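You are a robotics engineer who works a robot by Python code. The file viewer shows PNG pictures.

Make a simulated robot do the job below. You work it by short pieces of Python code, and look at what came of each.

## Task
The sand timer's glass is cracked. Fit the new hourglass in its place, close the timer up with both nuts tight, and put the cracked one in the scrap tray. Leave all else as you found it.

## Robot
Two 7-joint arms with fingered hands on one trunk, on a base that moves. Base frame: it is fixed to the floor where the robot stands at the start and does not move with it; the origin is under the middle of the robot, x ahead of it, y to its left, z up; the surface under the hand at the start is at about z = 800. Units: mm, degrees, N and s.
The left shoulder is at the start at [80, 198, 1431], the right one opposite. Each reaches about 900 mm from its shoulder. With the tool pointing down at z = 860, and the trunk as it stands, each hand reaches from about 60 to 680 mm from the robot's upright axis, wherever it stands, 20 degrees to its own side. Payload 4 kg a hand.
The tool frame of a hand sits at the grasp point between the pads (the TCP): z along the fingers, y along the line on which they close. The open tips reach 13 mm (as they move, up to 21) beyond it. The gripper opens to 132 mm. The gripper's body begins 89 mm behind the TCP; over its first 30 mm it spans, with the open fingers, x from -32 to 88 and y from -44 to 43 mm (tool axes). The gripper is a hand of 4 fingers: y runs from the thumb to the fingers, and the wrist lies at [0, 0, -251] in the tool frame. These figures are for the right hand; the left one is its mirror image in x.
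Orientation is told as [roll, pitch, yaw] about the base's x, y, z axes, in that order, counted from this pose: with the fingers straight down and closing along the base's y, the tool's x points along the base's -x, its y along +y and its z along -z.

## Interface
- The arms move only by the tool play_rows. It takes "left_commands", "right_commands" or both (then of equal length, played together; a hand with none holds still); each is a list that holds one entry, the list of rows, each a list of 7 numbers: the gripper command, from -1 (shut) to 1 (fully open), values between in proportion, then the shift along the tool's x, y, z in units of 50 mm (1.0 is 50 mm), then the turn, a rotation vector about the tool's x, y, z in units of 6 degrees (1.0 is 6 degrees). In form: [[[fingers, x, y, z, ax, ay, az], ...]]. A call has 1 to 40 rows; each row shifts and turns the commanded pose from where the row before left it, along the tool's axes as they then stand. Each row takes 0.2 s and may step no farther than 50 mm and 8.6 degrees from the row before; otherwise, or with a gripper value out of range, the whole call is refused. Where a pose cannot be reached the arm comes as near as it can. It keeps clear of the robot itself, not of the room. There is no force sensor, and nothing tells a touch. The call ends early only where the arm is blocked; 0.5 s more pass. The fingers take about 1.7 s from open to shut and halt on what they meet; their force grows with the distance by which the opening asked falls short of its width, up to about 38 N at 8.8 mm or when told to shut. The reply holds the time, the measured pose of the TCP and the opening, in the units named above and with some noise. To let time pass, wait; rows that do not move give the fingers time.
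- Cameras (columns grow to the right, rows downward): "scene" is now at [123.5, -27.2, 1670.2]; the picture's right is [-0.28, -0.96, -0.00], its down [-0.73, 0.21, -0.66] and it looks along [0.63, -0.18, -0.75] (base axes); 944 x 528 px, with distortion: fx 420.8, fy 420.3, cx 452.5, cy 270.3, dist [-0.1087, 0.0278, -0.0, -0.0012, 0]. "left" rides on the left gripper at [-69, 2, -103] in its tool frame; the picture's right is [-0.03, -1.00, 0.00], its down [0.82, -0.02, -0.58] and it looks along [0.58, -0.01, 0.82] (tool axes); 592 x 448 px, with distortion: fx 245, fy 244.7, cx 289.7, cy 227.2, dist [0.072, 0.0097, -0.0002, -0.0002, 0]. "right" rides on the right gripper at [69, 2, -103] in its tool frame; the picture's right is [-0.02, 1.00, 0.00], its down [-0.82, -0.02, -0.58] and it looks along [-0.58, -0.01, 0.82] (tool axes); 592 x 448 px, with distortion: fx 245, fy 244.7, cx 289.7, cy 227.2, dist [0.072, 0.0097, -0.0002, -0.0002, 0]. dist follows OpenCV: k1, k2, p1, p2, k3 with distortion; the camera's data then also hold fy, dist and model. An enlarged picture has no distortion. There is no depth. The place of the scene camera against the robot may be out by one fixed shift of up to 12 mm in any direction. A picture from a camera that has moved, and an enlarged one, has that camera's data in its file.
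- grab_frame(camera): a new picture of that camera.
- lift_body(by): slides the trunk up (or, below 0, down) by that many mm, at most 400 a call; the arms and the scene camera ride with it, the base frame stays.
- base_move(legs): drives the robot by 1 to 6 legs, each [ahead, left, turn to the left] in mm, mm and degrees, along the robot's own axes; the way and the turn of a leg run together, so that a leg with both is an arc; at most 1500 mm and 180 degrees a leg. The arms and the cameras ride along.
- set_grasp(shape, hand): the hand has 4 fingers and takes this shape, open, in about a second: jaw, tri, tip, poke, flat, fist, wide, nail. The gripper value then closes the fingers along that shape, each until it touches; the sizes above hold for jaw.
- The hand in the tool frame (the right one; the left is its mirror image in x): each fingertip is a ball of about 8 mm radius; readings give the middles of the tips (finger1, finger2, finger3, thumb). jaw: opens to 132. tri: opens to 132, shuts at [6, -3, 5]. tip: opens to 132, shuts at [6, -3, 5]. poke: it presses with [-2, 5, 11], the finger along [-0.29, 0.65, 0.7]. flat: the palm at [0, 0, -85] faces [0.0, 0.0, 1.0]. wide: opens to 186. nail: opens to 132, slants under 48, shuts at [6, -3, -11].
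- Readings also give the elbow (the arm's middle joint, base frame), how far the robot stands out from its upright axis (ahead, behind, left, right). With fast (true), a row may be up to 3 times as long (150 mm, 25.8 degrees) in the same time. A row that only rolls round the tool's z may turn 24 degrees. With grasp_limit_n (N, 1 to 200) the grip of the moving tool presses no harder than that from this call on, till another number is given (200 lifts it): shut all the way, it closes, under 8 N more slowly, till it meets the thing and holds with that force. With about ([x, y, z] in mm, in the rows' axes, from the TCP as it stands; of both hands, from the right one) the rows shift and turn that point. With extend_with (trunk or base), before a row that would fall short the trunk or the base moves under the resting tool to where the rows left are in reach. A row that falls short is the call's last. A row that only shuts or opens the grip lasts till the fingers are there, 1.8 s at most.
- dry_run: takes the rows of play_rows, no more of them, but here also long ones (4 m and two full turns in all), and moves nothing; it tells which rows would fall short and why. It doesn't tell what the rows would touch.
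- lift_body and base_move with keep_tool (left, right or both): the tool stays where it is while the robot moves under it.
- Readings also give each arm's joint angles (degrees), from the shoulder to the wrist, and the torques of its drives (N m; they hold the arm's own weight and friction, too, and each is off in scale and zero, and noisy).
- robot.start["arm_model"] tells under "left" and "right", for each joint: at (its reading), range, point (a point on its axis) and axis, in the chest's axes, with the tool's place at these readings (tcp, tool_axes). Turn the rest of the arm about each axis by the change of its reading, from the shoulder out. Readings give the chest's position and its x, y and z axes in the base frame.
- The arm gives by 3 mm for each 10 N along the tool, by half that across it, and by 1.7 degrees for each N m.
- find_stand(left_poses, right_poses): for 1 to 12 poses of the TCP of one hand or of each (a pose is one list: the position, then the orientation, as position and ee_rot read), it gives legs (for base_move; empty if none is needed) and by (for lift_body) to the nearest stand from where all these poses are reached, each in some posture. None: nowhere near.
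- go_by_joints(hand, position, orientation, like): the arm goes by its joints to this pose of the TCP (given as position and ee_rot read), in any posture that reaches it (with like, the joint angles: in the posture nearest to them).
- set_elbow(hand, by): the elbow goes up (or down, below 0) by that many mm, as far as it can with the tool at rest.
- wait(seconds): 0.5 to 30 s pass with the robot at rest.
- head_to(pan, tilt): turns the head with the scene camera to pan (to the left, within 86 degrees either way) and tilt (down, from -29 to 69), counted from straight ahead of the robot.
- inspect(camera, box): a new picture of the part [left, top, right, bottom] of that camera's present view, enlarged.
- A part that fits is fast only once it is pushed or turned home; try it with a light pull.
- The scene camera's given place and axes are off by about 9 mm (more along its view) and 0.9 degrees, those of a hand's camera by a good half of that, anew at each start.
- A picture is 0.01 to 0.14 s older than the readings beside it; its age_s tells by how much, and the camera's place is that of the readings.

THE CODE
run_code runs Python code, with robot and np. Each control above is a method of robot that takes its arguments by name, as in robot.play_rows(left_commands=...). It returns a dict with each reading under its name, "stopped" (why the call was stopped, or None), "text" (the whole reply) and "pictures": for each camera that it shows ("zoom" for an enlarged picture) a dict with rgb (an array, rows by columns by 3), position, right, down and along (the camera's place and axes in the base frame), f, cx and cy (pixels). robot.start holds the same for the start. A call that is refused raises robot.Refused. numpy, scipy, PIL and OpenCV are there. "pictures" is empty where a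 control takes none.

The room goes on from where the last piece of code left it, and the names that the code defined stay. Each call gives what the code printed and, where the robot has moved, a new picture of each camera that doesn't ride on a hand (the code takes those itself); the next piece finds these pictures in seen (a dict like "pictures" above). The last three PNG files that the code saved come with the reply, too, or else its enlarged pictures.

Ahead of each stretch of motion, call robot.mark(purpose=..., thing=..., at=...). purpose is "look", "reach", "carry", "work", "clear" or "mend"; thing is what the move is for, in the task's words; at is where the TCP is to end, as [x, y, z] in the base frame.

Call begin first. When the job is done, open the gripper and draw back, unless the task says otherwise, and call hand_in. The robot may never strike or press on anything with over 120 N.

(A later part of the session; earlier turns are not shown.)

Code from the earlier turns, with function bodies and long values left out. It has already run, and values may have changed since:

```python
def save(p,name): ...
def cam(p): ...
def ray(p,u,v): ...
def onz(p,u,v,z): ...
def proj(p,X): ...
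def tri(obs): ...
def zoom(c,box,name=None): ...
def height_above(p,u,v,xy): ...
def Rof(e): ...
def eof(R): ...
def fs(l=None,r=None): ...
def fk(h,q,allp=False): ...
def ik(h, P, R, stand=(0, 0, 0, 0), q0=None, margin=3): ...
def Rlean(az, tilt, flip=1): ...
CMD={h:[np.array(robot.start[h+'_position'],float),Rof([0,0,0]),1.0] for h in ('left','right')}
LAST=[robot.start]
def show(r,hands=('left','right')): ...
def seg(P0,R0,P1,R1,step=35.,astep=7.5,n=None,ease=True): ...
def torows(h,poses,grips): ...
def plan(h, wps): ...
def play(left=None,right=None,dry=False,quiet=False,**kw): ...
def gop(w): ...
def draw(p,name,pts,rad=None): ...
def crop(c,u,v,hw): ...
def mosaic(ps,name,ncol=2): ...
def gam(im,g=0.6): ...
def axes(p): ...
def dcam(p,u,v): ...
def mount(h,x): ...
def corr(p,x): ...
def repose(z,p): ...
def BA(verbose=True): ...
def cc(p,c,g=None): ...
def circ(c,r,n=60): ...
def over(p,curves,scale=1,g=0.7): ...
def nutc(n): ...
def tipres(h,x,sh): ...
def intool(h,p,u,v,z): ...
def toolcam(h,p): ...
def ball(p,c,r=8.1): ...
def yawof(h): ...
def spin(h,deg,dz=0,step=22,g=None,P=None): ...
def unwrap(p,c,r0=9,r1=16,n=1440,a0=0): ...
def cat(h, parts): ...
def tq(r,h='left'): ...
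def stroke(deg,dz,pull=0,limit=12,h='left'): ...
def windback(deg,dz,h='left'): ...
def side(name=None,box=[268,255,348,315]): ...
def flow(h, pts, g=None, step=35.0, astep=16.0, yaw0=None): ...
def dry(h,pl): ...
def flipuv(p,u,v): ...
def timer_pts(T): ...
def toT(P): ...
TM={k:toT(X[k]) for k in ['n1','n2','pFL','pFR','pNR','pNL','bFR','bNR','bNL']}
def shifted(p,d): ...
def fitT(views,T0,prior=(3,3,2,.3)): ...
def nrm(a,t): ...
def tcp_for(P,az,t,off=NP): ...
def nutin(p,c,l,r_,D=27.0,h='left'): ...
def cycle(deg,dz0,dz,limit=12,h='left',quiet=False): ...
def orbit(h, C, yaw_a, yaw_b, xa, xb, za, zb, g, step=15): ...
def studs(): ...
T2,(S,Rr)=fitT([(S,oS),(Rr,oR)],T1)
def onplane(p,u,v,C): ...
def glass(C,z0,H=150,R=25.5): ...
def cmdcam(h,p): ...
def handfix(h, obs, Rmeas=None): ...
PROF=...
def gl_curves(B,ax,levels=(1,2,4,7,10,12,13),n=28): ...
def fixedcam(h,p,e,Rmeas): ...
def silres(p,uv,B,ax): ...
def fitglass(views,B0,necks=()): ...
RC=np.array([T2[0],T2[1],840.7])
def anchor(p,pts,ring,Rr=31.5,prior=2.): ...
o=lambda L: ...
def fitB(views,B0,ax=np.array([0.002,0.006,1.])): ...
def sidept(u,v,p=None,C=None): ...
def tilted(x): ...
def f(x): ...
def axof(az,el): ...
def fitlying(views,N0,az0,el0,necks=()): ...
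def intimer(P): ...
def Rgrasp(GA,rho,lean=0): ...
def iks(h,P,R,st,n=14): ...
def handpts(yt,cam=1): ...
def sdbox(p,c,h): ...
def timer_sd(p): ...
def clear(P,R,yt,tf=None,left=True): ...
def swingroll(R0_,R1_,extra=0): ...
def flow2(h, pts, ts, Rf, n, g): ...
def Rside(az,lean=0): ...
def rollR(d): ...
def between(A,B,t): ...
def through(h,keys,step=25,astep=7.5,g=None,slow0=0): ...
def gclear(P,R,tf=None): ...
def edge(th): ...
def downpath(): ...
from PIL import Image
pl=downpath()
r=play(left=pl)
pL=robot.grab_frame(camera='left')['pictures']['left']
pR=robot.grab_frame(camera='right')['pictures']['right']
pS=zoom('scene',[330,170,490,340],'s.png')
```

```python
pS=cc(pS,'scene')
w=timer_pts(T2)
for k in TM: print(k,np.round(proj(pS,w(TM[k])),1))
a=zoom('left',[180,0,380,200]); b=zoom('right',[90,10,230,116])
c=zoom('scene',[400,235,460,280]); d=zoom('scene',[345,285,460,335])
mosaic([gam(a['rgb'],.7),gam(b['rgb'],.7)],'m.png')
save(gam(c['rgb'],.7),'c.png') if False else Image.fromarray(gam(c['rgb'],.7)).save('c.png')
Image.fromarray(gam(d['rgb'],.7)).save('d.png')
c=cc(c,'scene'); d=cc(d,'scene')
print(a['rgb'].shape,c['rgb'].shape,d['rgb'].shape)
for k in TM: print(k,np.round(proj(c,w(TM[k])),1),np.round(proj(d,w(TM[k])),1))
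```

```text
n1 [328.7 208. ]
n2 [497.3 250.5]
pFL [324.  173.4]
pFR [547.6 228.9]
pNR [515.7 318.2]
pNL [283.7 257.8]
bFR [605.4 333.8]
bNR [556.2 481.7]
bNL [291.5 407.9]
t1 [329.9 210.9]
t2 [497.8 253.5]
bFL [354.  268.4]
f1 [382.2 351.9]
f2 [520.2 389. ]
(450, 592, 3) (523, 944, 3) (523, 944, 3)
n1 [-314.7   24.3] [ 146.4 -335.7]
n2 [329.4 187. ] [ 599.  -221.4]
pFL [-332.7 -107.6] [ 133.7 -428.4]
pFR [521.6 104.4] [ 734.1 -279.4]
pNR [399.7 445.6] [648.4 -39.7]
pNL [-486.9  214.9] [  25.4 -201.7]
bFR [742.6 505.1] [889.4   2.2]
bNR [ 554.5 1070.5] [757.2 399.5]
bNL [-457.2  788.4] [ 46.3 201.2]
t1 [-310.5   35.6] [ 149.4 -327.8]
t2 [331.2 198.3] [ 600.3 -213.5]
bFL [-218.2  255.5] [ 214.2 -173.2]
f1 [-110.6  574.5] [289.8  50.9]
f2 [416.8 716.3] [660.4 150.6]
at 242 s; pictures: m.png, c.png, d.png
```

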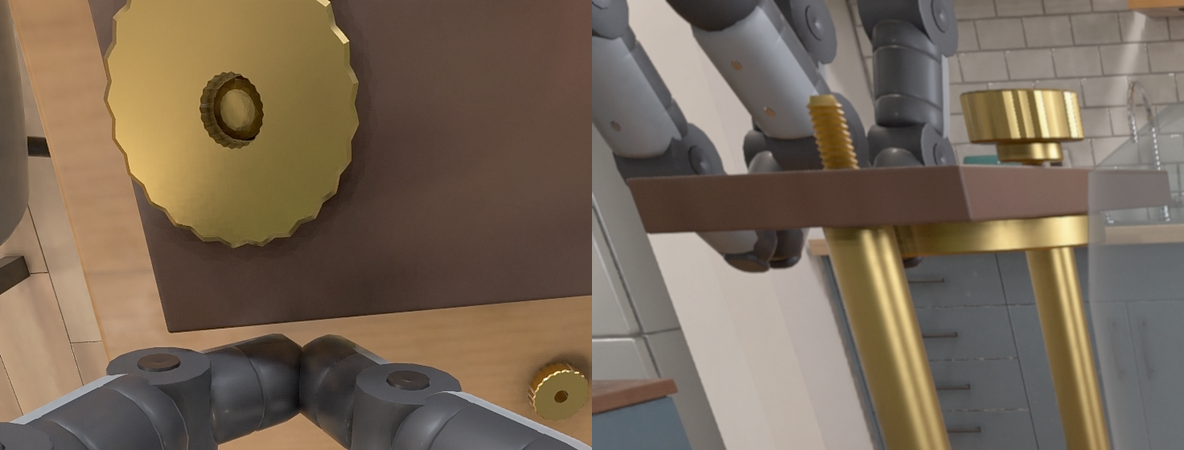

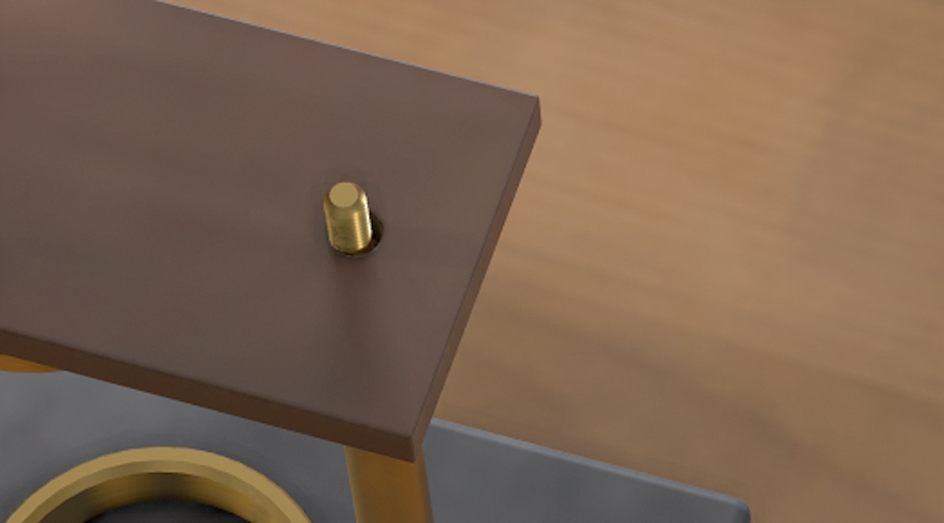

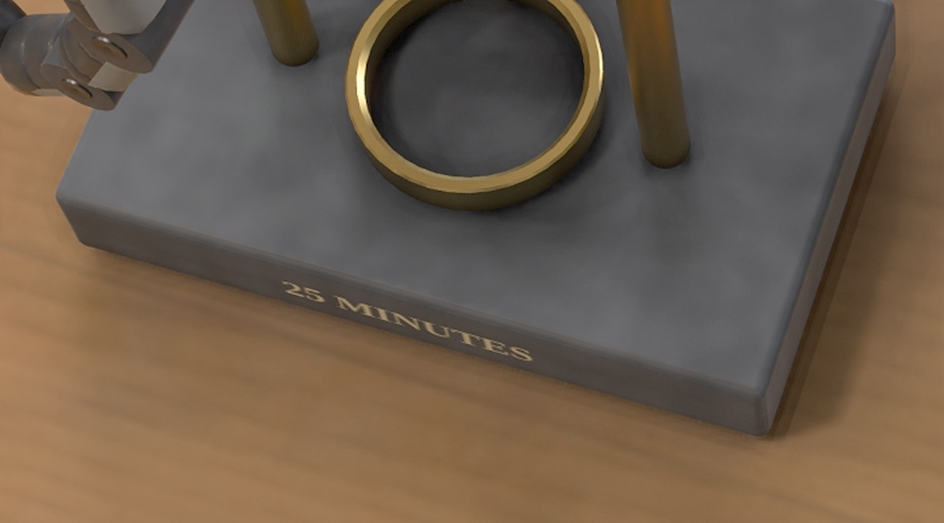

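```python
sh=np.array([-0.5,1.2,0.5])
T3,_=fitT([(shifted(c,sh),{'pFR':(539,97),'pNR':(412,438),'t2':(343,194)}),(shifted(d,sh),{'bNR':(764,391),'bNL':(54,197),'bFR':(895,1),'f1':(293,47),'f2':(666,147)})],np.array(T2))
w=timer_pts(T3); print(w(TM['t1']),w(TM['t2']))
robot.mark(purpose='mend',thing='left nut (to take the plate off again)',at=[590,234,1040])
z0=LAST[0]['chest position'][2]
r=robot.lift_body(by=52)
print(r['text'])
```

```text
T [643.62 178.77  -6.54   0.07] shifts [ 0.09  0.36 -0.44 -0.25 -0.35  0.37] rms 1.0478566492729504
[ 649.07  226.36 1001.77] [ 638.17  131.18 1001.77]
time_s: 243.4
left_position: [590.7, 233.1, 1039.9]
left_ee_rot: [0.2, 0.3, -13.6]
left_opening: 0.1
left_shape: tri
left_fingertips: [[-17.2, 5.0, 4.9], [17.8, 5.2, 4.6], [17.5, -4.8, 5.9], [-17.5, -5.0, 5.4]]
left_joint angles: [6.6, -48.3, 90.8, 70.1, 119.4, 148.1, -170.6]
left_joint torques: [0.1, 3.71, 11.78, 6.58, -0.09, 0.06, 0.07]
left_elbow: [295.9, 198.1, 1204.4]
right_position: [733.4, -11.5, 970.4]
right_ee_rot: [-176.5, 88.2, 89.4]
right_opening: 37.2
right_shape: jaw
right_fingertips: [[17.9, 25.4, 4.5], [-18.4, 25.0, 4.8], [-18.1, -24.2, 5.0], [17.7, -26.6, 5.6]]
right_joint angles: [8.3, 24.5, 7.4, 29.4, 128.3, -116.4, 10.2]
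right_joint torques: [-0.16, 13.69, 10.08, 5.52, 1.27, 0.2, 0.01]
right_elbow: [465.7, -224.7, 1140.3]
trunk travel left (down, up): [-830.0, 10.0]
robot x, y, heading: [202.2, -0.1, -0.1]
stands out: [594.0, 275.0, 288.0, 315.0]
chest position: [203.1, 0.1, 1418.6]
chest axes: [[1.0, -0.0014, -0.0022], [0.0014, 1.0, 0.0], [0.0022, 0.0, 1.0]]
head pan, tilt: [10.0, 62.1]
at 243 s; pictures: scene
```

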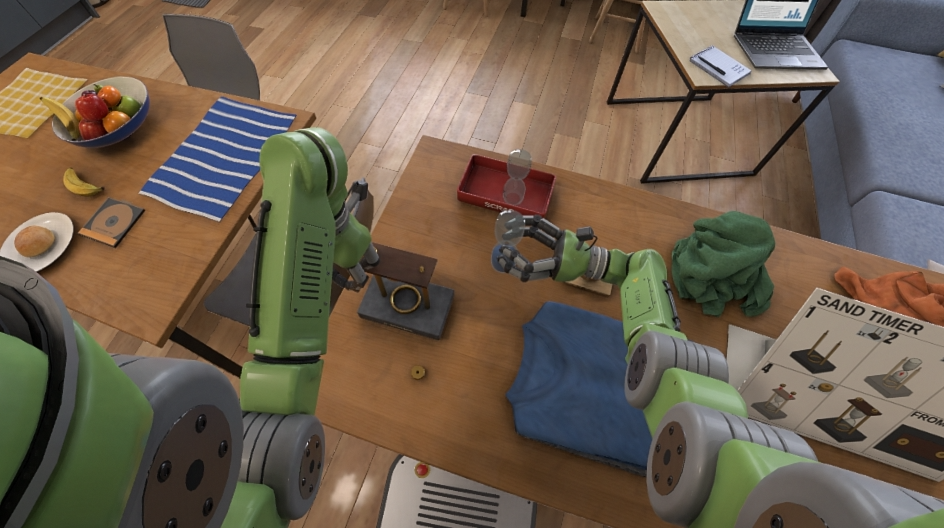

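```python
CMD['left'][0]=CMD['left'][0]+[0,0,52]; CMD['right'][0]=CMD['right'][0]+[0,0,52]
C1=np.array([649.0,226.4])
tg=tcp_for([C1[0],C1[1],1022],-4,0,off=np.array([18.3,0,0]))
print(tg)
pl=flow('left',[tg],g=gop(37),step=25)
robot.mark(purpose='mend',thing='left nut (to take the plate off again)',at=[float(x) for x in tg[:3]])
r=play(left=pl)
pz=zoom('left',[190,130,390,281],'l.png')
pf=robot.grab_frame(camera='left')['pictures']['left']; save(pf,'lf.png')
pr=zoom('right',[130,60,250,150],'r.png')
```

```text
[np.float64(667.2554221197548), np.float64(225.1234565304825), np.float64(1022.0), -4, 0]
t 245.1 stopped None
left [671.7, 224.1, 1025.1] [0.0, 0.0, -4.0] open 36.3 | cmd [ 667.26  225.12 1022.  ] [ 0.  0. -4.]
   q [4.1, -25.1, 82.8, 52.3, 124.8, 141.7, -153.2] tq [-0.03, 7.65, 12.21, 7.06, 0.16, -0.15, 0.19]
   tips [[-17.9, 25.8, 5.9], [19.1, 26.0, 4.9], [17.6, -26.1, 4.7], [-17.7, -26.0, 5.4]]
at 245 s; pictures: scene, l.png, lf.png, r.png
```

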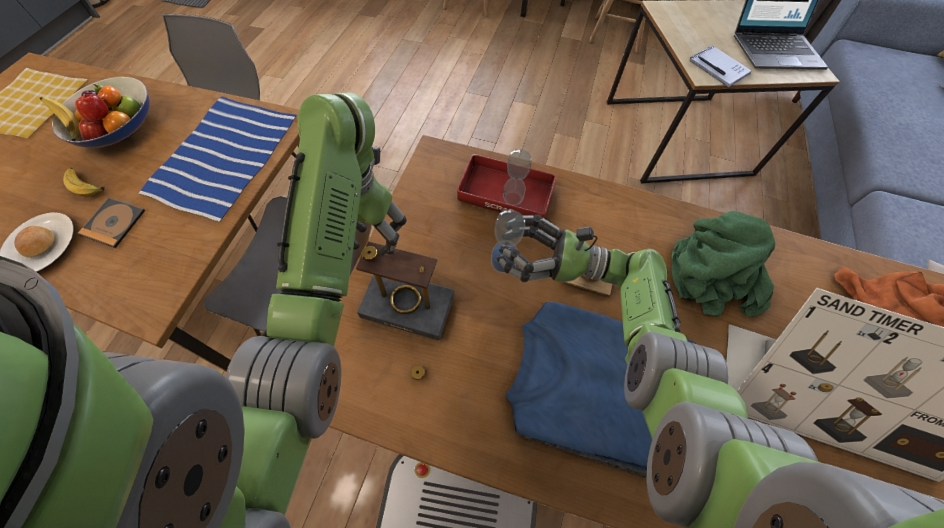

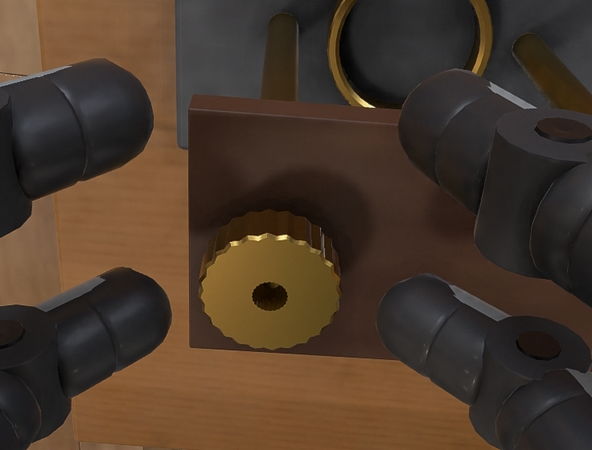

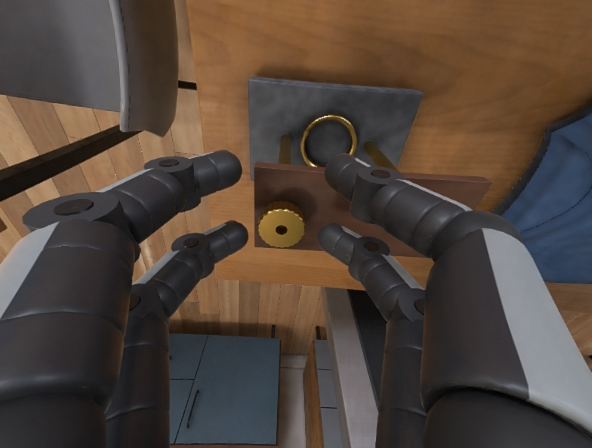

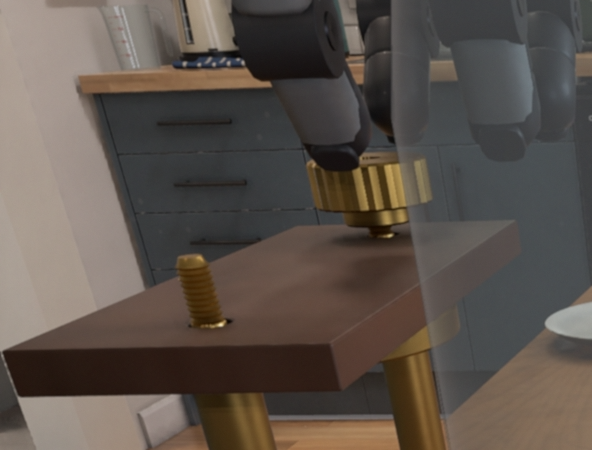

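```python
print('nut in tool',nutin(pz,(269.5,295),(200,287),(341,297)))
z1=zoom('left',[235,65,435,216]); z2=zoom('left',[400,150,520,241])
mosaic([gam(z1['rgb'],.7),gam(z2['rgb'],.7)],'m.png')
w=timer_pts(T3)
for nm,p in (('pz',pz),('z1',z1),('z2',z2)):
    q=cmdcam('left',p); q['position']=q['position']+[4,-1,3]
    print(nm,{k:np.round(proj(q,w(TM[k])),1).tolist() for k in ['pFL','pNL','pFR','pNR','bFL','bFR','t2']})
```

```text
nut in tool [22.39  0.96 18.11]
pz {'pFL': [186.5, 114.1], 'pNL': [190.6, 348.3], 'pFR': [866.4, 158.9], 'pNR': [744.8, 377.3], 'bFL': [171.5, -141.1], 'bFR': [680.0, -99.9], 't2': [743.8, 306.6]}
z1 {'pFL': [55.0, 302.7], 'pNL': [59.1, 538.5], 'pFR': [739.4, 347.8], 'pNR': [617.0, 567.7], 'bFL': [39.9, 45.8], 'bFR': [551.8, 87.3], 't2': [616.0, 496.6]}
z2 {'pFL': [-706.3, 87.5], 'pNL': [-699.3, 481.9], 'pFR': [438.6, 162.9], 'pNR': [233.9, 530.7], 'bFL': [-731.6, -342.2], 'bFR': [124.7, -272.9], 't2': [232.1, 411.7]}
at 245 s; pictures: m.png
```

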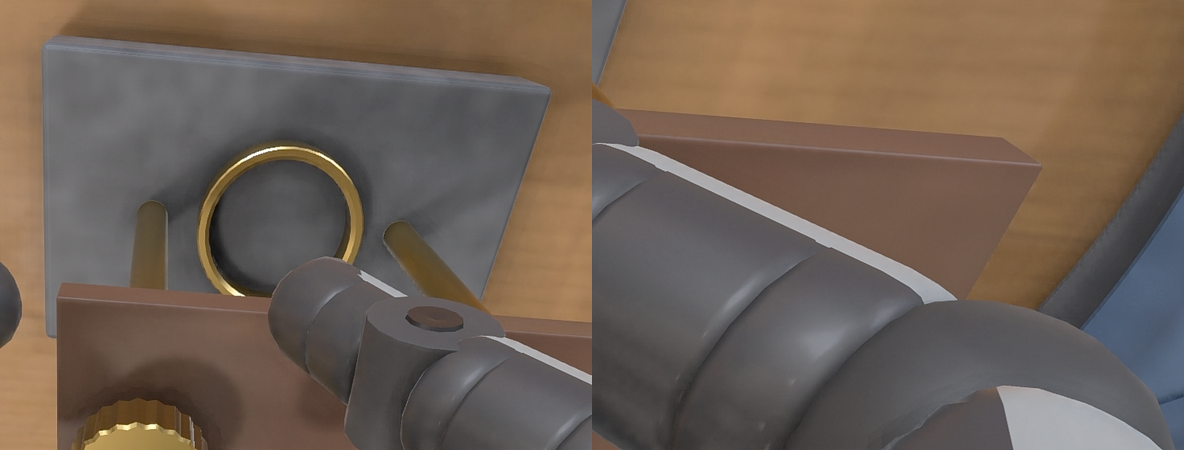

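```python
CMD['left'][0]=CMD['left'][0]+[4.2,-0.9,3.0]
print('well placed',intool('left',pz,273,335,3),intool('left',pz,273,330,3))
n_=np.array([22.39,0.96,18.11]); Nw=CMD['left'][0]+CMD['left'][1]@n_; print('nut top',Nw)
C1=Nw[:2].copy()
PO=np.array([18.0,0,0])
P=np.r_[C1,Nw[2]+2.6]-Rlean(-6,0)@PO
robot.mark(purpose='mend',thing='left nut (to take the plate off again)',at=[float(x) for x in P])
r=play(left=[dict(P=P+[0,0,7],R=Rlean(-6,0),n=1),dict(P=P,n=2)])
pz=zoom('left',[190,130,390,281],'l.png')
pr=zoom('right',[130,60,250,150],'r.png')
```

```text
well placed [19.99 -0.05  3.  ] [18.88 -0.04  3.  ]
nut top [ 649.19  226.74 1006.89]
t 246.2 stopped None
left [666.9, 225.2, 1008.3] [0.0, 0.3, -5.9] open 36.3 | cmd [ 667.09  224.86 1009.49] [ 0.  0. -6.]
   q [4.2, -26.0, 80.3, 54.0, 126.9, 138.8, -153.0] tq [0.21, 6.96, 12.48, 6.73, 0.0, -0.05, 0.15]
   tips [[-17.9, 25.8, 5.9], [19.1, 26.0, 4.9], [17.6, -26.1, 4.7], [-17.7, -26.0, 5.4]]
at 246 s; pictures: scene, l.png, r.png
```

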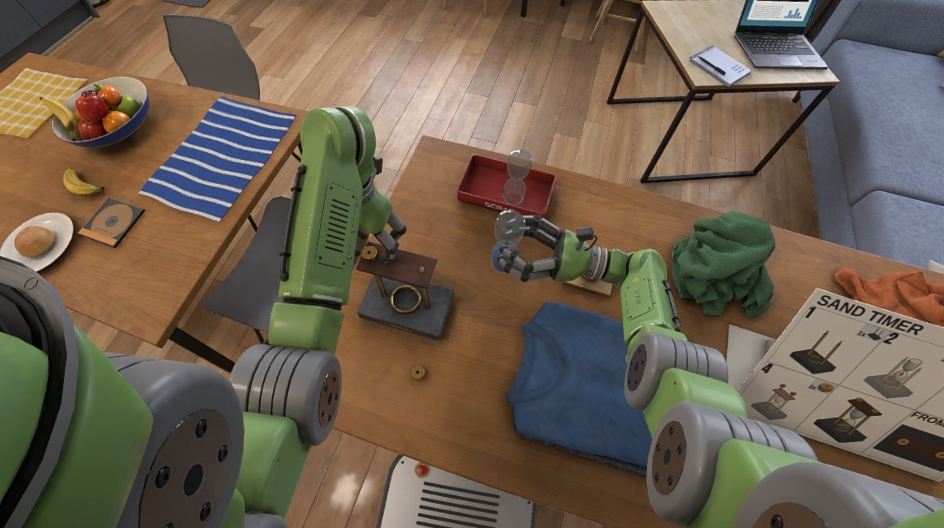

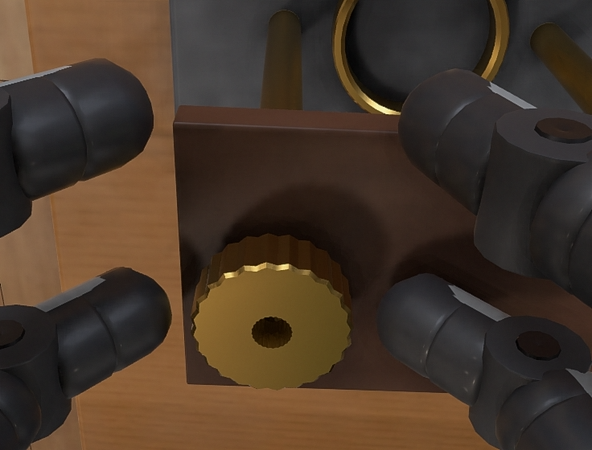

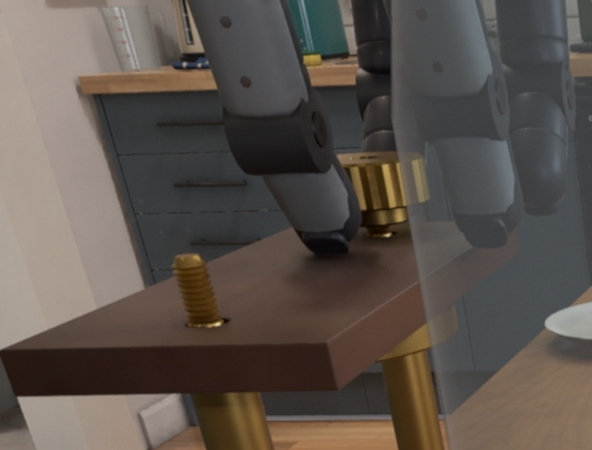

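```python
print('nut in tool',nutin(pz,(271.3,331),(190,322),(352,334)))
for uv in [(173,124),(187,383)]:
    print([np.round(intool('left',pz,*uv,z),1) for z in (17,19,21)])
pr2=zoom('right',[175,80,235,125]); Image.fromarray(gam(pr2['rgb'],.6)).save('r.png')
```

```text
nut in tool [16.56  0.19 -0.19]
[array([-12.3,  16.8,  17. ]), array([-11.5,  17.2,  19. ]), array([-10.6,  17.5,  21. ])]
[array([44.6, 17.9, 17. ]), array([46.4, 18.3, 19. ]), array([48.3, 18.6, 21. ])]
at 246 s; pictures: r.png
```

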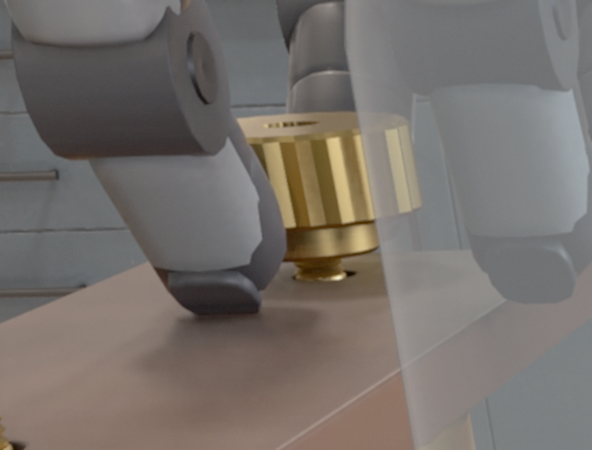

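```python
n_=np.array([16.9,0.2,0.3]); Nw=CMD['left'][0]+CMD['left'][1]@n_; print('nut top',Nw)
C1=Nw[:2].copy(); ZN=Nw[2]
def at(C,z,yaw,x=18.0): return np.r_[C[:2],z]-Rlean(yaw,0)@np.array([x,0,0])
P=at(C1,ZN+3.3,-6)
robot.mark(purpose='mend',thing='left nut (unscrew it again)',at=[float(x) for x in at(C1,ZN+4.2,316)])
r=play(left=[dict(P=P,n=1),dict(P=P,g=gop(10),n=1)],grasp_limit_n=14)
pz=zoom('left',[190,130,390,281]); pr=zoom('right',[150,60,240,128])
mosaic([gam(pz['rgb'],.7),gam(pr['rgb'],.7)],'m.png')
```

```text
nut top [ 650.3   226.83 1009.19]
t 251.9 stopped None
left [667.8, 224.9, 1011.0] [0.0, 0.2, -5.9] open 15.4 | cmd [ 668.2   224.95 1012.49] [ 0.  0. -6.]
   q [4.2, -25.8, 80.8, 53.6, 126.6, 139.3, -153.4] tq [0.11, 8.31, 12.96, 7.04, -0.13, -0.29, 0.11]
   tips [[-17.1, 2.6, -0.5], [17.9, 18.0, 5.0], [17.5, -18.9, 6.3], [-17.9, -7.6, 2.3]]
at 252 s; pictures: scene, m.png
```

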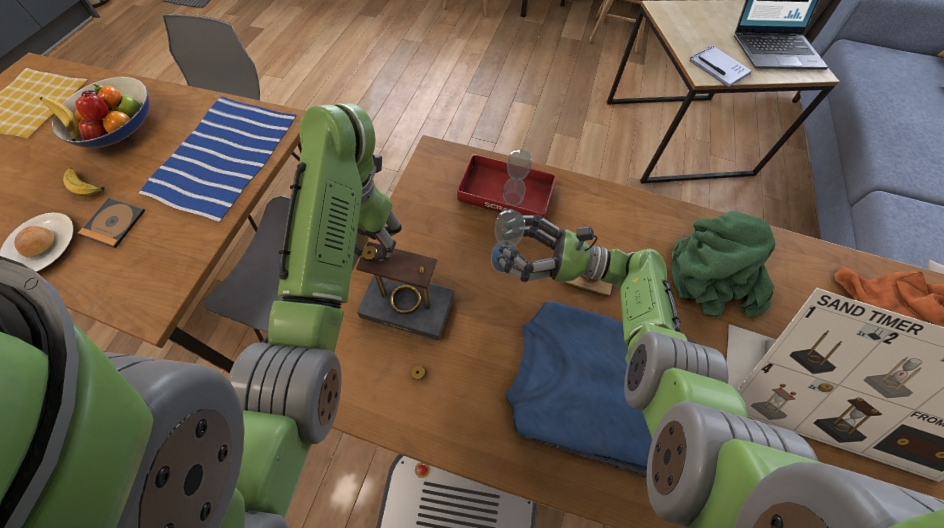

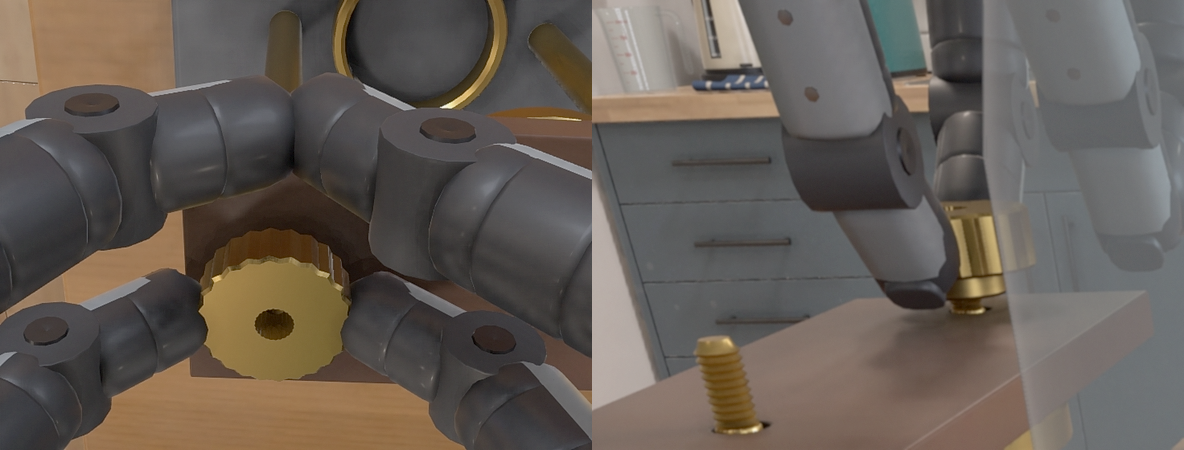

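```python
print('nut in tool',nutin(pz,(274,324),(197,316),(353,326)))
pl=orbit('left',C1,-6,316,18,18,ZN+3.3,ZN+4.2,gop(10),step=14)
r=play(left=pl,fast=True)
pz=zoom('left',[190,130,390,281]); pr=zoom('right',[150,60,240,128])
mosaic([gam(pz['rgb'],.7),gam(pr['rgb'],.7)],'m.png')
```

```text
nut in tool [18.55 -0.18  4.26]
t 257.0 stopped None
left [662.4, 215.5, 1011.0] [0.2, 0.4, -43.7] open 15.4 | cmd [ 663.25  214.32 1013.39] [  0.   0. -44.]
   q [2.6, -16.6, 58.8, 74.1, 111.2, 157.6, 155.3] tq [0.02, 7.7, 10.95, 5.7, 0.0, -0.35, 0.14]
   tips [[-17.1, 2.6, -0.5], [17.9, 18.0, 5.0], [17.7, -18.3, 4.6], [-17.9, -7.6, 2.3]]
at 257 s; pictures: scene, m.png
```

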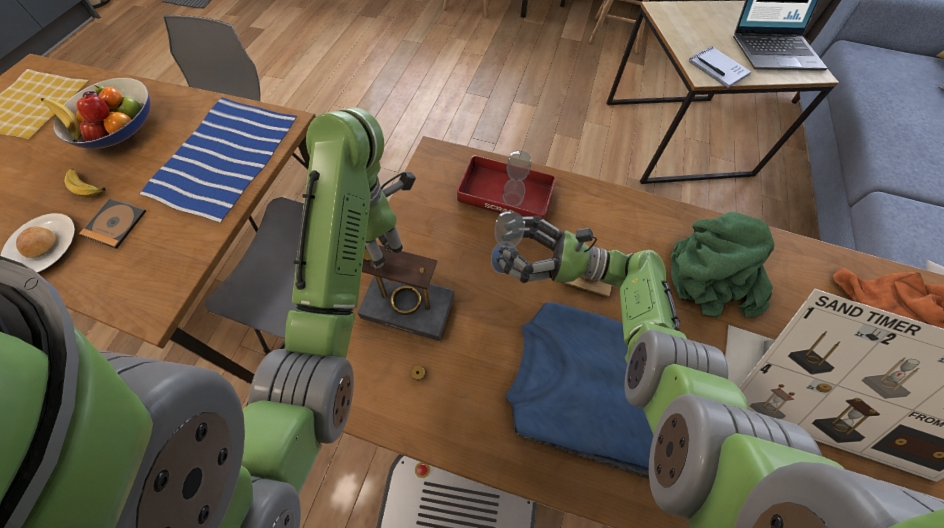

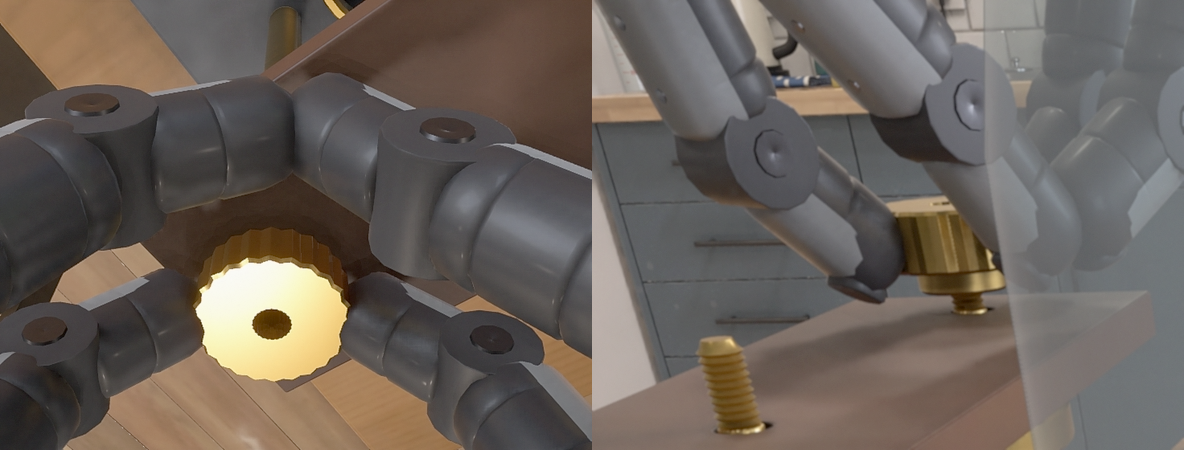

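```python
def windback(C,ya,yb,z0,z1,lift=1.5,go=gop(38),step=20):
    # open, then circle back with the open pinch round the nut, a little higher on the way
    P0,R0,_=CMD['left']; po,gr=orbit('left',C,ya,yb,18,18,z0,z1,go,step=step); n=len(po)
    po=[(p+[0,0,lift*min(1,(i+1)/2,(n-1-i)/2)],R) for i,(p,R) in enumerate(po)]
    return [(P0.copy(),R0.copy())]+po,[go]*(n+1)
ZN+=0.9
pl=windback(C1,316,-6,ZN+3.3,ZN+3.0)
r=play(left=pl,fast=True)
pz=zoom('left',[190,130,390,281]); pr=zoom('right',[150,60,240,128])
mosaic([gam(pz['rgb'],.7),gam(pr['rgb'],.7)],'m.png')
```

```text
t 261.7 stopped None
left [667.7, 227.4, 1010.6] [0.4, 0.3, -5.9] open 39.1 | cmd [ 668.2   224.95 1013.09] [ 0.  0. -6.]
   q [4.1, -28.1, 86.6, 47.0, 130.1, 133.7, -149.6] tq [0.45, 7.15, 12.83, 6.96, 0.13, -0.08, 0.13]
   tips [[-18.0, 27.7, 4.9], [18.3, 26.2, 5.1], [18.9, -27.2, 4.7], [-17.7, -27.1, 5.0]]
at 262 s; pictures: scene, m.png
```

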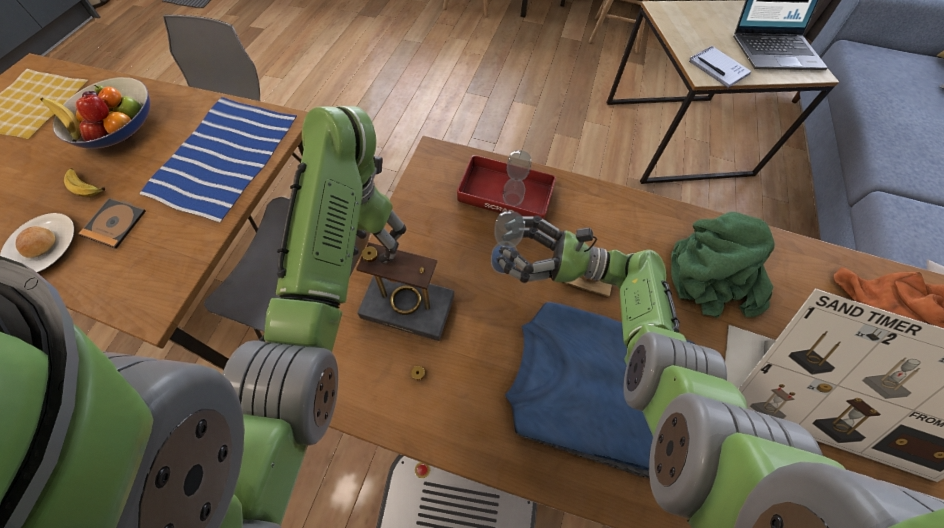

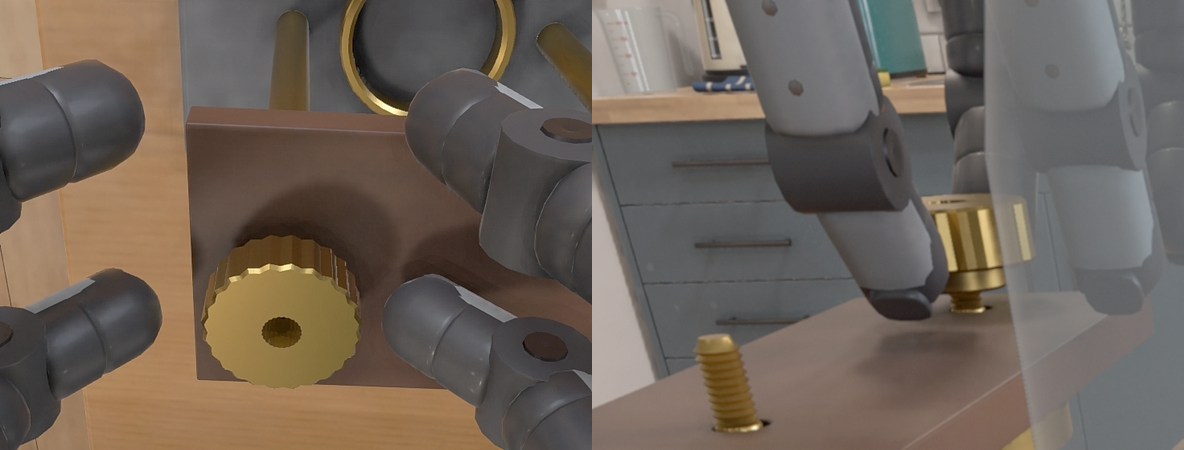

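```python
print('nut in tool',nutin(pz,(282,331),(202,322),(361,334)))
P=at(C1+[0,-0.7],ZN+3.8,-6)
po,gr=orbit('left',C1+[0,-0.3],-6,316,18,18,ZN+3.8,ZN+4.9,gop(10),step=14)
pl=([(P,Rlean(-6,0)),(P,Rlean(-6,0))]+po,[gop(38),gop(10)]+gr)
r=play(left=pl,fast=True)
pz=zoom('left',[190,130,390,281]); pr=zoom('right',[150,60,240,128])
mosaic([gam(pz['rgb'],.7),gam(pr['rgb'],.7)],'m.png')
```

```text
nut in tool [17.88 -1.59  1.52]
t 272.0 stopped None
left [663.1, 215.5, 1011.0] [0.1, 0.5, -43.5] open 14.3 | cmd [ 663.25  214.02 1014.99] [  0.   0. -44.]
   q [2.6, -16.6, 58.6, 74.0, 111.6, 157.4, 155.6] tq [1.05, 7.7, 10.91, 5.58, -0.95, -0.63, 0.13]
   tips [[-17.6, 4.9, 0.9], [18.0, 19.1, 5.4], [17.7, -17.5, 5.0], [-17.5, -5.9, 2.0]]
at 272 s; pictures: scene, m.png
```

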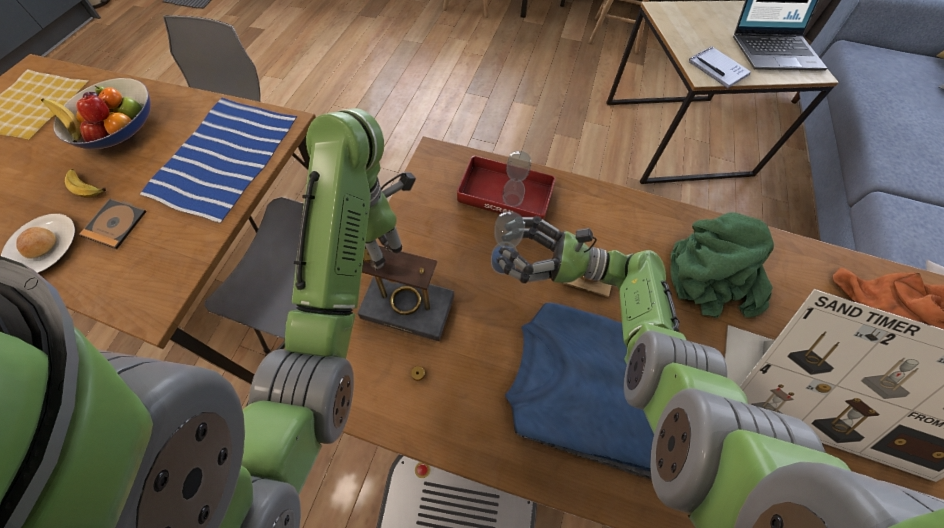

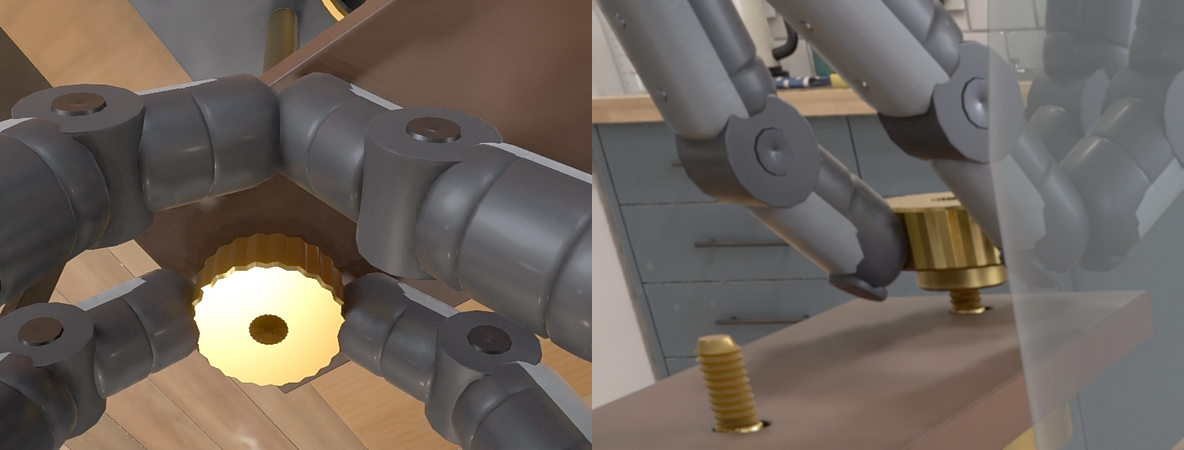

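```python
print(r['chest position'])
ZN+=1.0
pl=windback(C1+[0,-0.8],316,-6,ZN+4.5,ZN+4.2)
r=play(left=pl,fast=True)
print(r['chest position'])
pz=zoom('left',[190,130,390,281]); pr=zoom('right',[150,60,240,128])
mosaic([gam(pz['rgb'],.7),gam(pr['rgb'],.7)],'m.png')
```

```text
[203.0, -1.7, 1422.8]
t 276.7 stopped None
left [667.7, 225.7, 1012.1] [0.2, 0.2, -6.0] open 38.6 | cmd [ 668.2   224.15 1015.29] [ 0.  0. -6.]
   q [4.0, -28.0, 86.3, 47.4, 129.8, 134.2, -149.9] tq [0.21, 6.85, 12.48, 6.55, 0.15, 0.15, 0.21]
   tips [[-17.1, 25.9, 5.1], [17.1, 26.6, 4.5], [17.9, -27.4, 4.6], [-17.3, -26.8, 5.0]]
[202.3, 0.0, 1422.6]
at 277 s; pictures: scene, m.png
```

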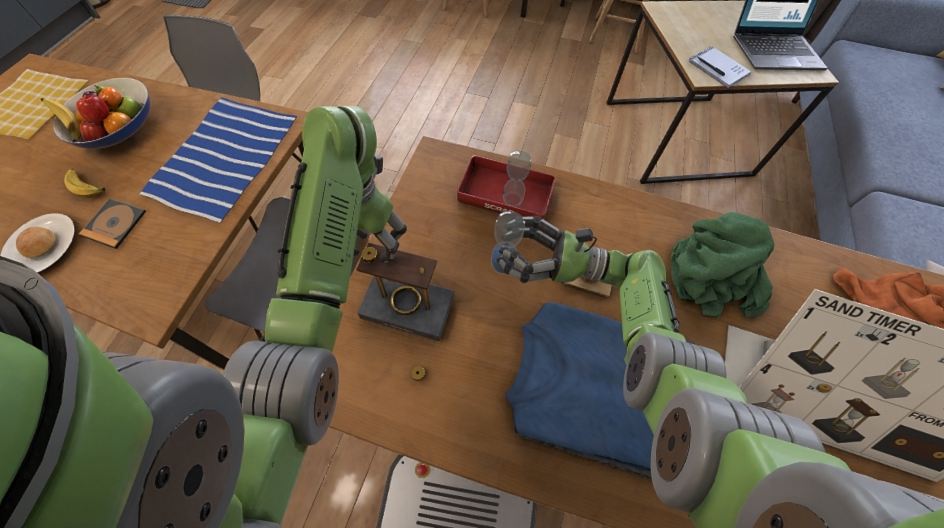

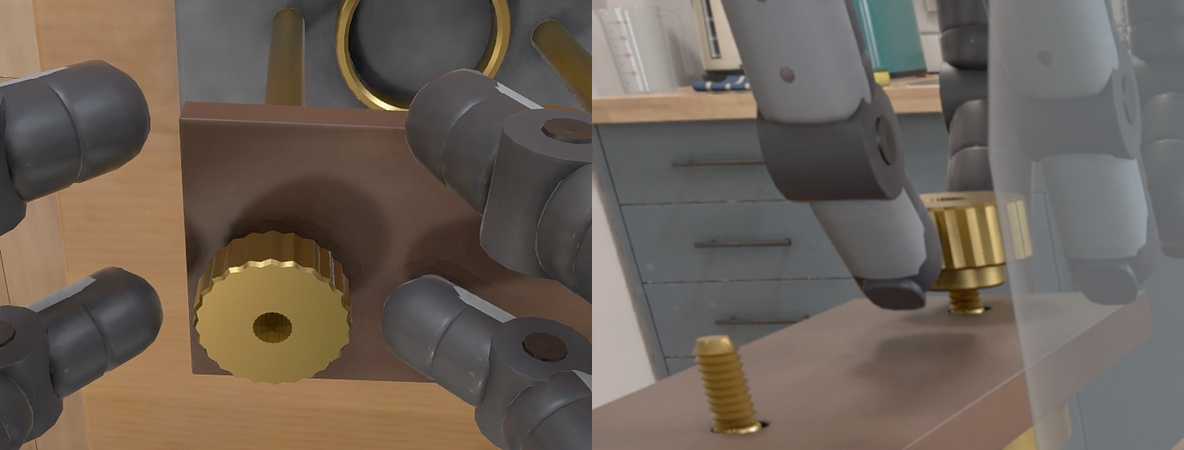

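```python
print('nut in tool',nutin(pz,(272,326.5),(194,318),(351,329)))
Cq=C1+[0,-0.6]
P=CMD['left'][0]+[0,0,-0.4]
po,gr=orbit('left',Cq,-6,264,18,18,ZN+3.8,ZN+5.0,gop(10),step=14)
Pe,Re=po[-1]
pl=([(P,Rlean(-6,0))]+po+[(Pe+[0,0,2],Re),(Pe+[0,0,4],Re)],[gop(10)]+gr+[gop(10)]*2)
r=play(left=pl,fast=True)
pz=zoom('left',[190,130,390,281]); pr=zoom('right',[150,60,240,128])
mosaic([gam(pz['rgb'],.7),gam(pr['rgb'],.7)],'m.png')
```

```text
nut in tool [18.38  0.15  3.33]
t 286.6 stopped None
left [648.3, 210.5, 1016.8] [0.1, 0.2, -95.6] open 19.6 | cmd [ 648.42  208.33 1020.09] [  0.   0. -96.]
   q [1.9, -24.1, 67.5, 71.5, 115.4, 153.0, 108.1] tq [-0.25, 7.22, 12.13, 6.09, -0.09, 0.15, 0.12]
   tips [[-18.1, 4.0, -1.3], [18.8, 19.3, 5.1], [18.1, -17.9, 4.0], [-17.8, -8.3, 1.3]]
at 287 s; pictures: scene, m.png
```

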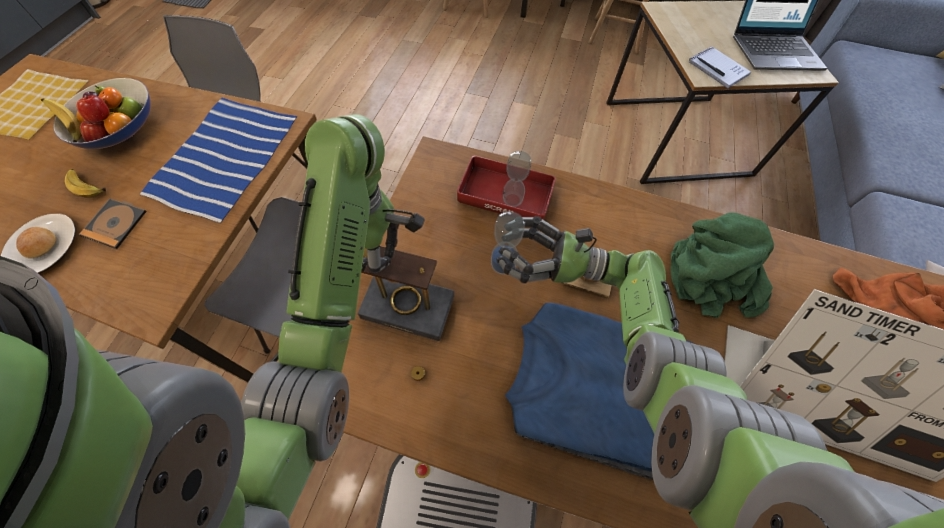

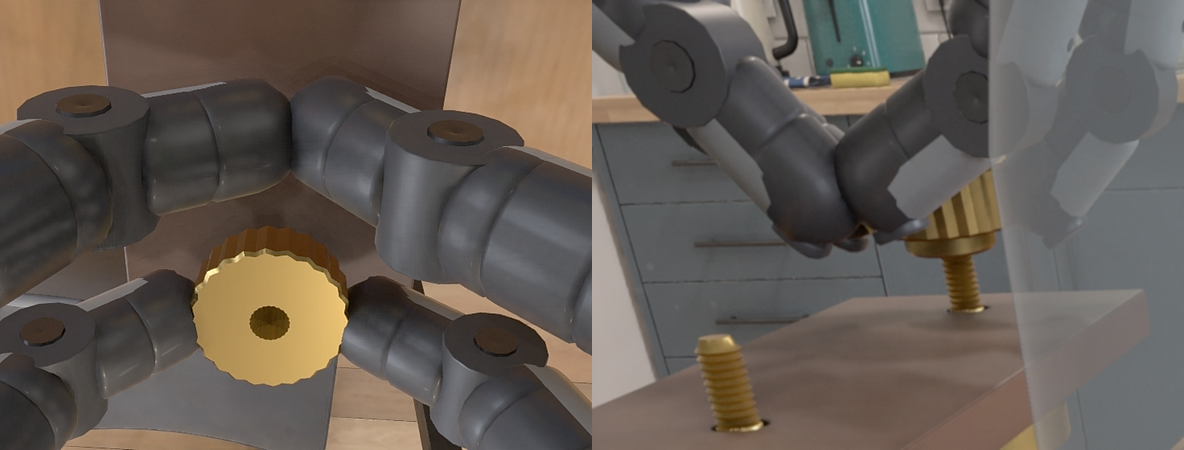

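```python
P0=CMD['left'][0]
N1=np.array([500.,222.])
Pd=at(N1,836,150)
pts=[(P0[0],P0[1],P0[2]+8,264),(P0[0]-4,P0[1],P0[2]+22,260),(590,200,1040,230),(530,200,985,190),(Pd[0]+3,Pd[1]-6,885,155),(Pd[0],Pd[1],Pd[2],150)]
pl=flow('left',pts,yaw0=264,step=35,astep=8)
if dry('left',pl):
    robot.mark(purpose='mend',thing='left nut (set it aside)',at=[float(x) for x in Pd])
    r=play(left=pl)
    pz=zoom('left',[190,130,390,281]); ps=zoom('scene',[330,320,450,410]); pf=robot.grab_frame(camera='left')['pictures']['left']
    mosaic([gam(pz['rgb'],.7),gam(pf['rgb'],.7)],'m.png'); save(ps,'s.png')
```

```text
17 left hand would fall short: row 15 (row 15: the arm would meet the robot's body; short by 17.0 mm and 4.0 degrees; another posture of the arm reaches the last pose; with extend_with the robot looks for a place from which the rows are in reach)
at 289 s; pictures: scene
```

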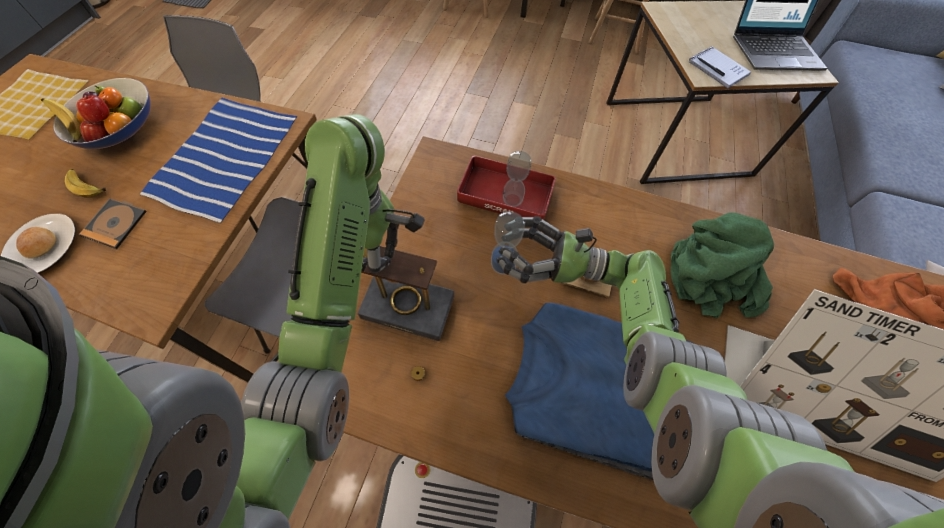

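```python
def pathdown(N,yw,zz=836):
    Pd=at(N,zz,yw)
    pts=[(P0[0],P0[1],P0[2]+8,264),(P0[0]-4,P0[1],P0[2]+22,260),(590,195,1040,230+(yw-150)*.3),(535,185,985,190+(yw-150)*.6),(Pd[0]+3,Pd[1]-6,885,yw+5),(Pd[0],Pd[1],Pd[2],yw)]
    return flow('left',pts,yaw0=264,step=35,astep=8),Pd
for N,yw in [((515,200),180),((520,190),200),((510,185),180),((530,215),180),((520,175),180)]:
    pl,Pd=pathdown(np.array(N,float),yw,816); print(N,yw,Pd); dry('left',pl)
```

```text
(515, 200) 180 [497. 200. 816.]
14 every row is in reach
(520, 190) 200 [503.09 183.84 816.  ]
13 every row is in reach
(510, 185) 180 [492. 185. 816.]
14 every row is in reach
(530, 215) 180 [512. 215. 816.]
14 every row is in reach
(520, 175) 180 [502. 175. 816.]
14 every row is in reach
at 292 s; pictures: scene
```

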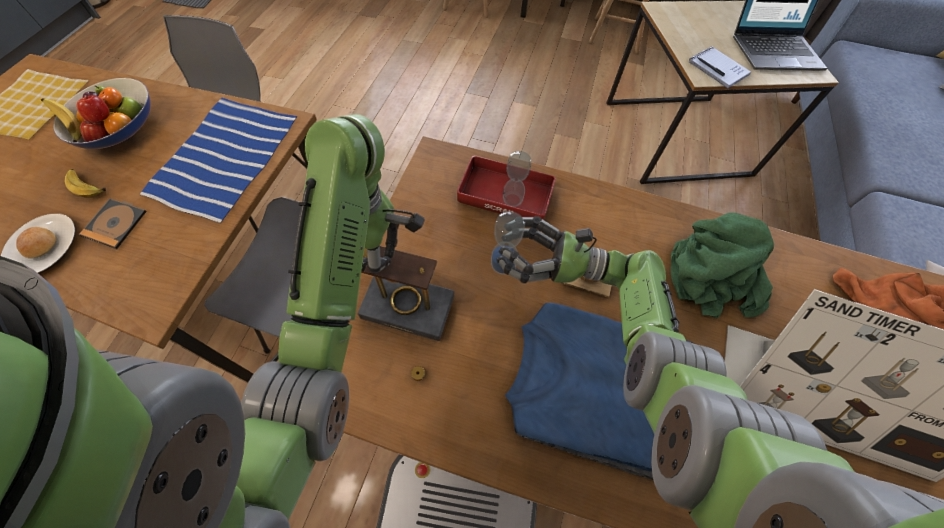

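```python
N1=np.array([522.,205.])
pl,Pd=pathdown(N1,180,832)
robot.mark(purpose='mend',thing='left nut (set it aside)',at=[float(x) for x in Pd])
r=play(left=pl)
pz=zoom('left',[190,130,390,281]); ps=zoom('scene',[330,320,450,410]); pf=robot.grab_frame(camera='left')['pictures']['left']
mosaic([gam(pz['rgb'],.7),gam(pf['rgb'],.7)],'m.png'); save(ps,'s.png')
```

```text
t 295.4 stopped None
left [501.6, 207.0, 831.3] [-0.2, -0.3, -179.9] open 19.6 | cmd [504. 205. 832.] [  0.   0. 180.]
   q [1.9, -45.3, 46.3, 85.5, 146.7, 104.8, 55.4] tq [-0.19, 0.53, 7.51, 6.79, 0.05, -0.05, 0.15]
   tips [[-18.1, 4.0, -1.3], [18.8, 19.3, 5.1], [18.1, -17.9, 4.0], [-17.8, -8.3, 1.3]]
at 296 s; pictures: scene, m.png, s.png
```

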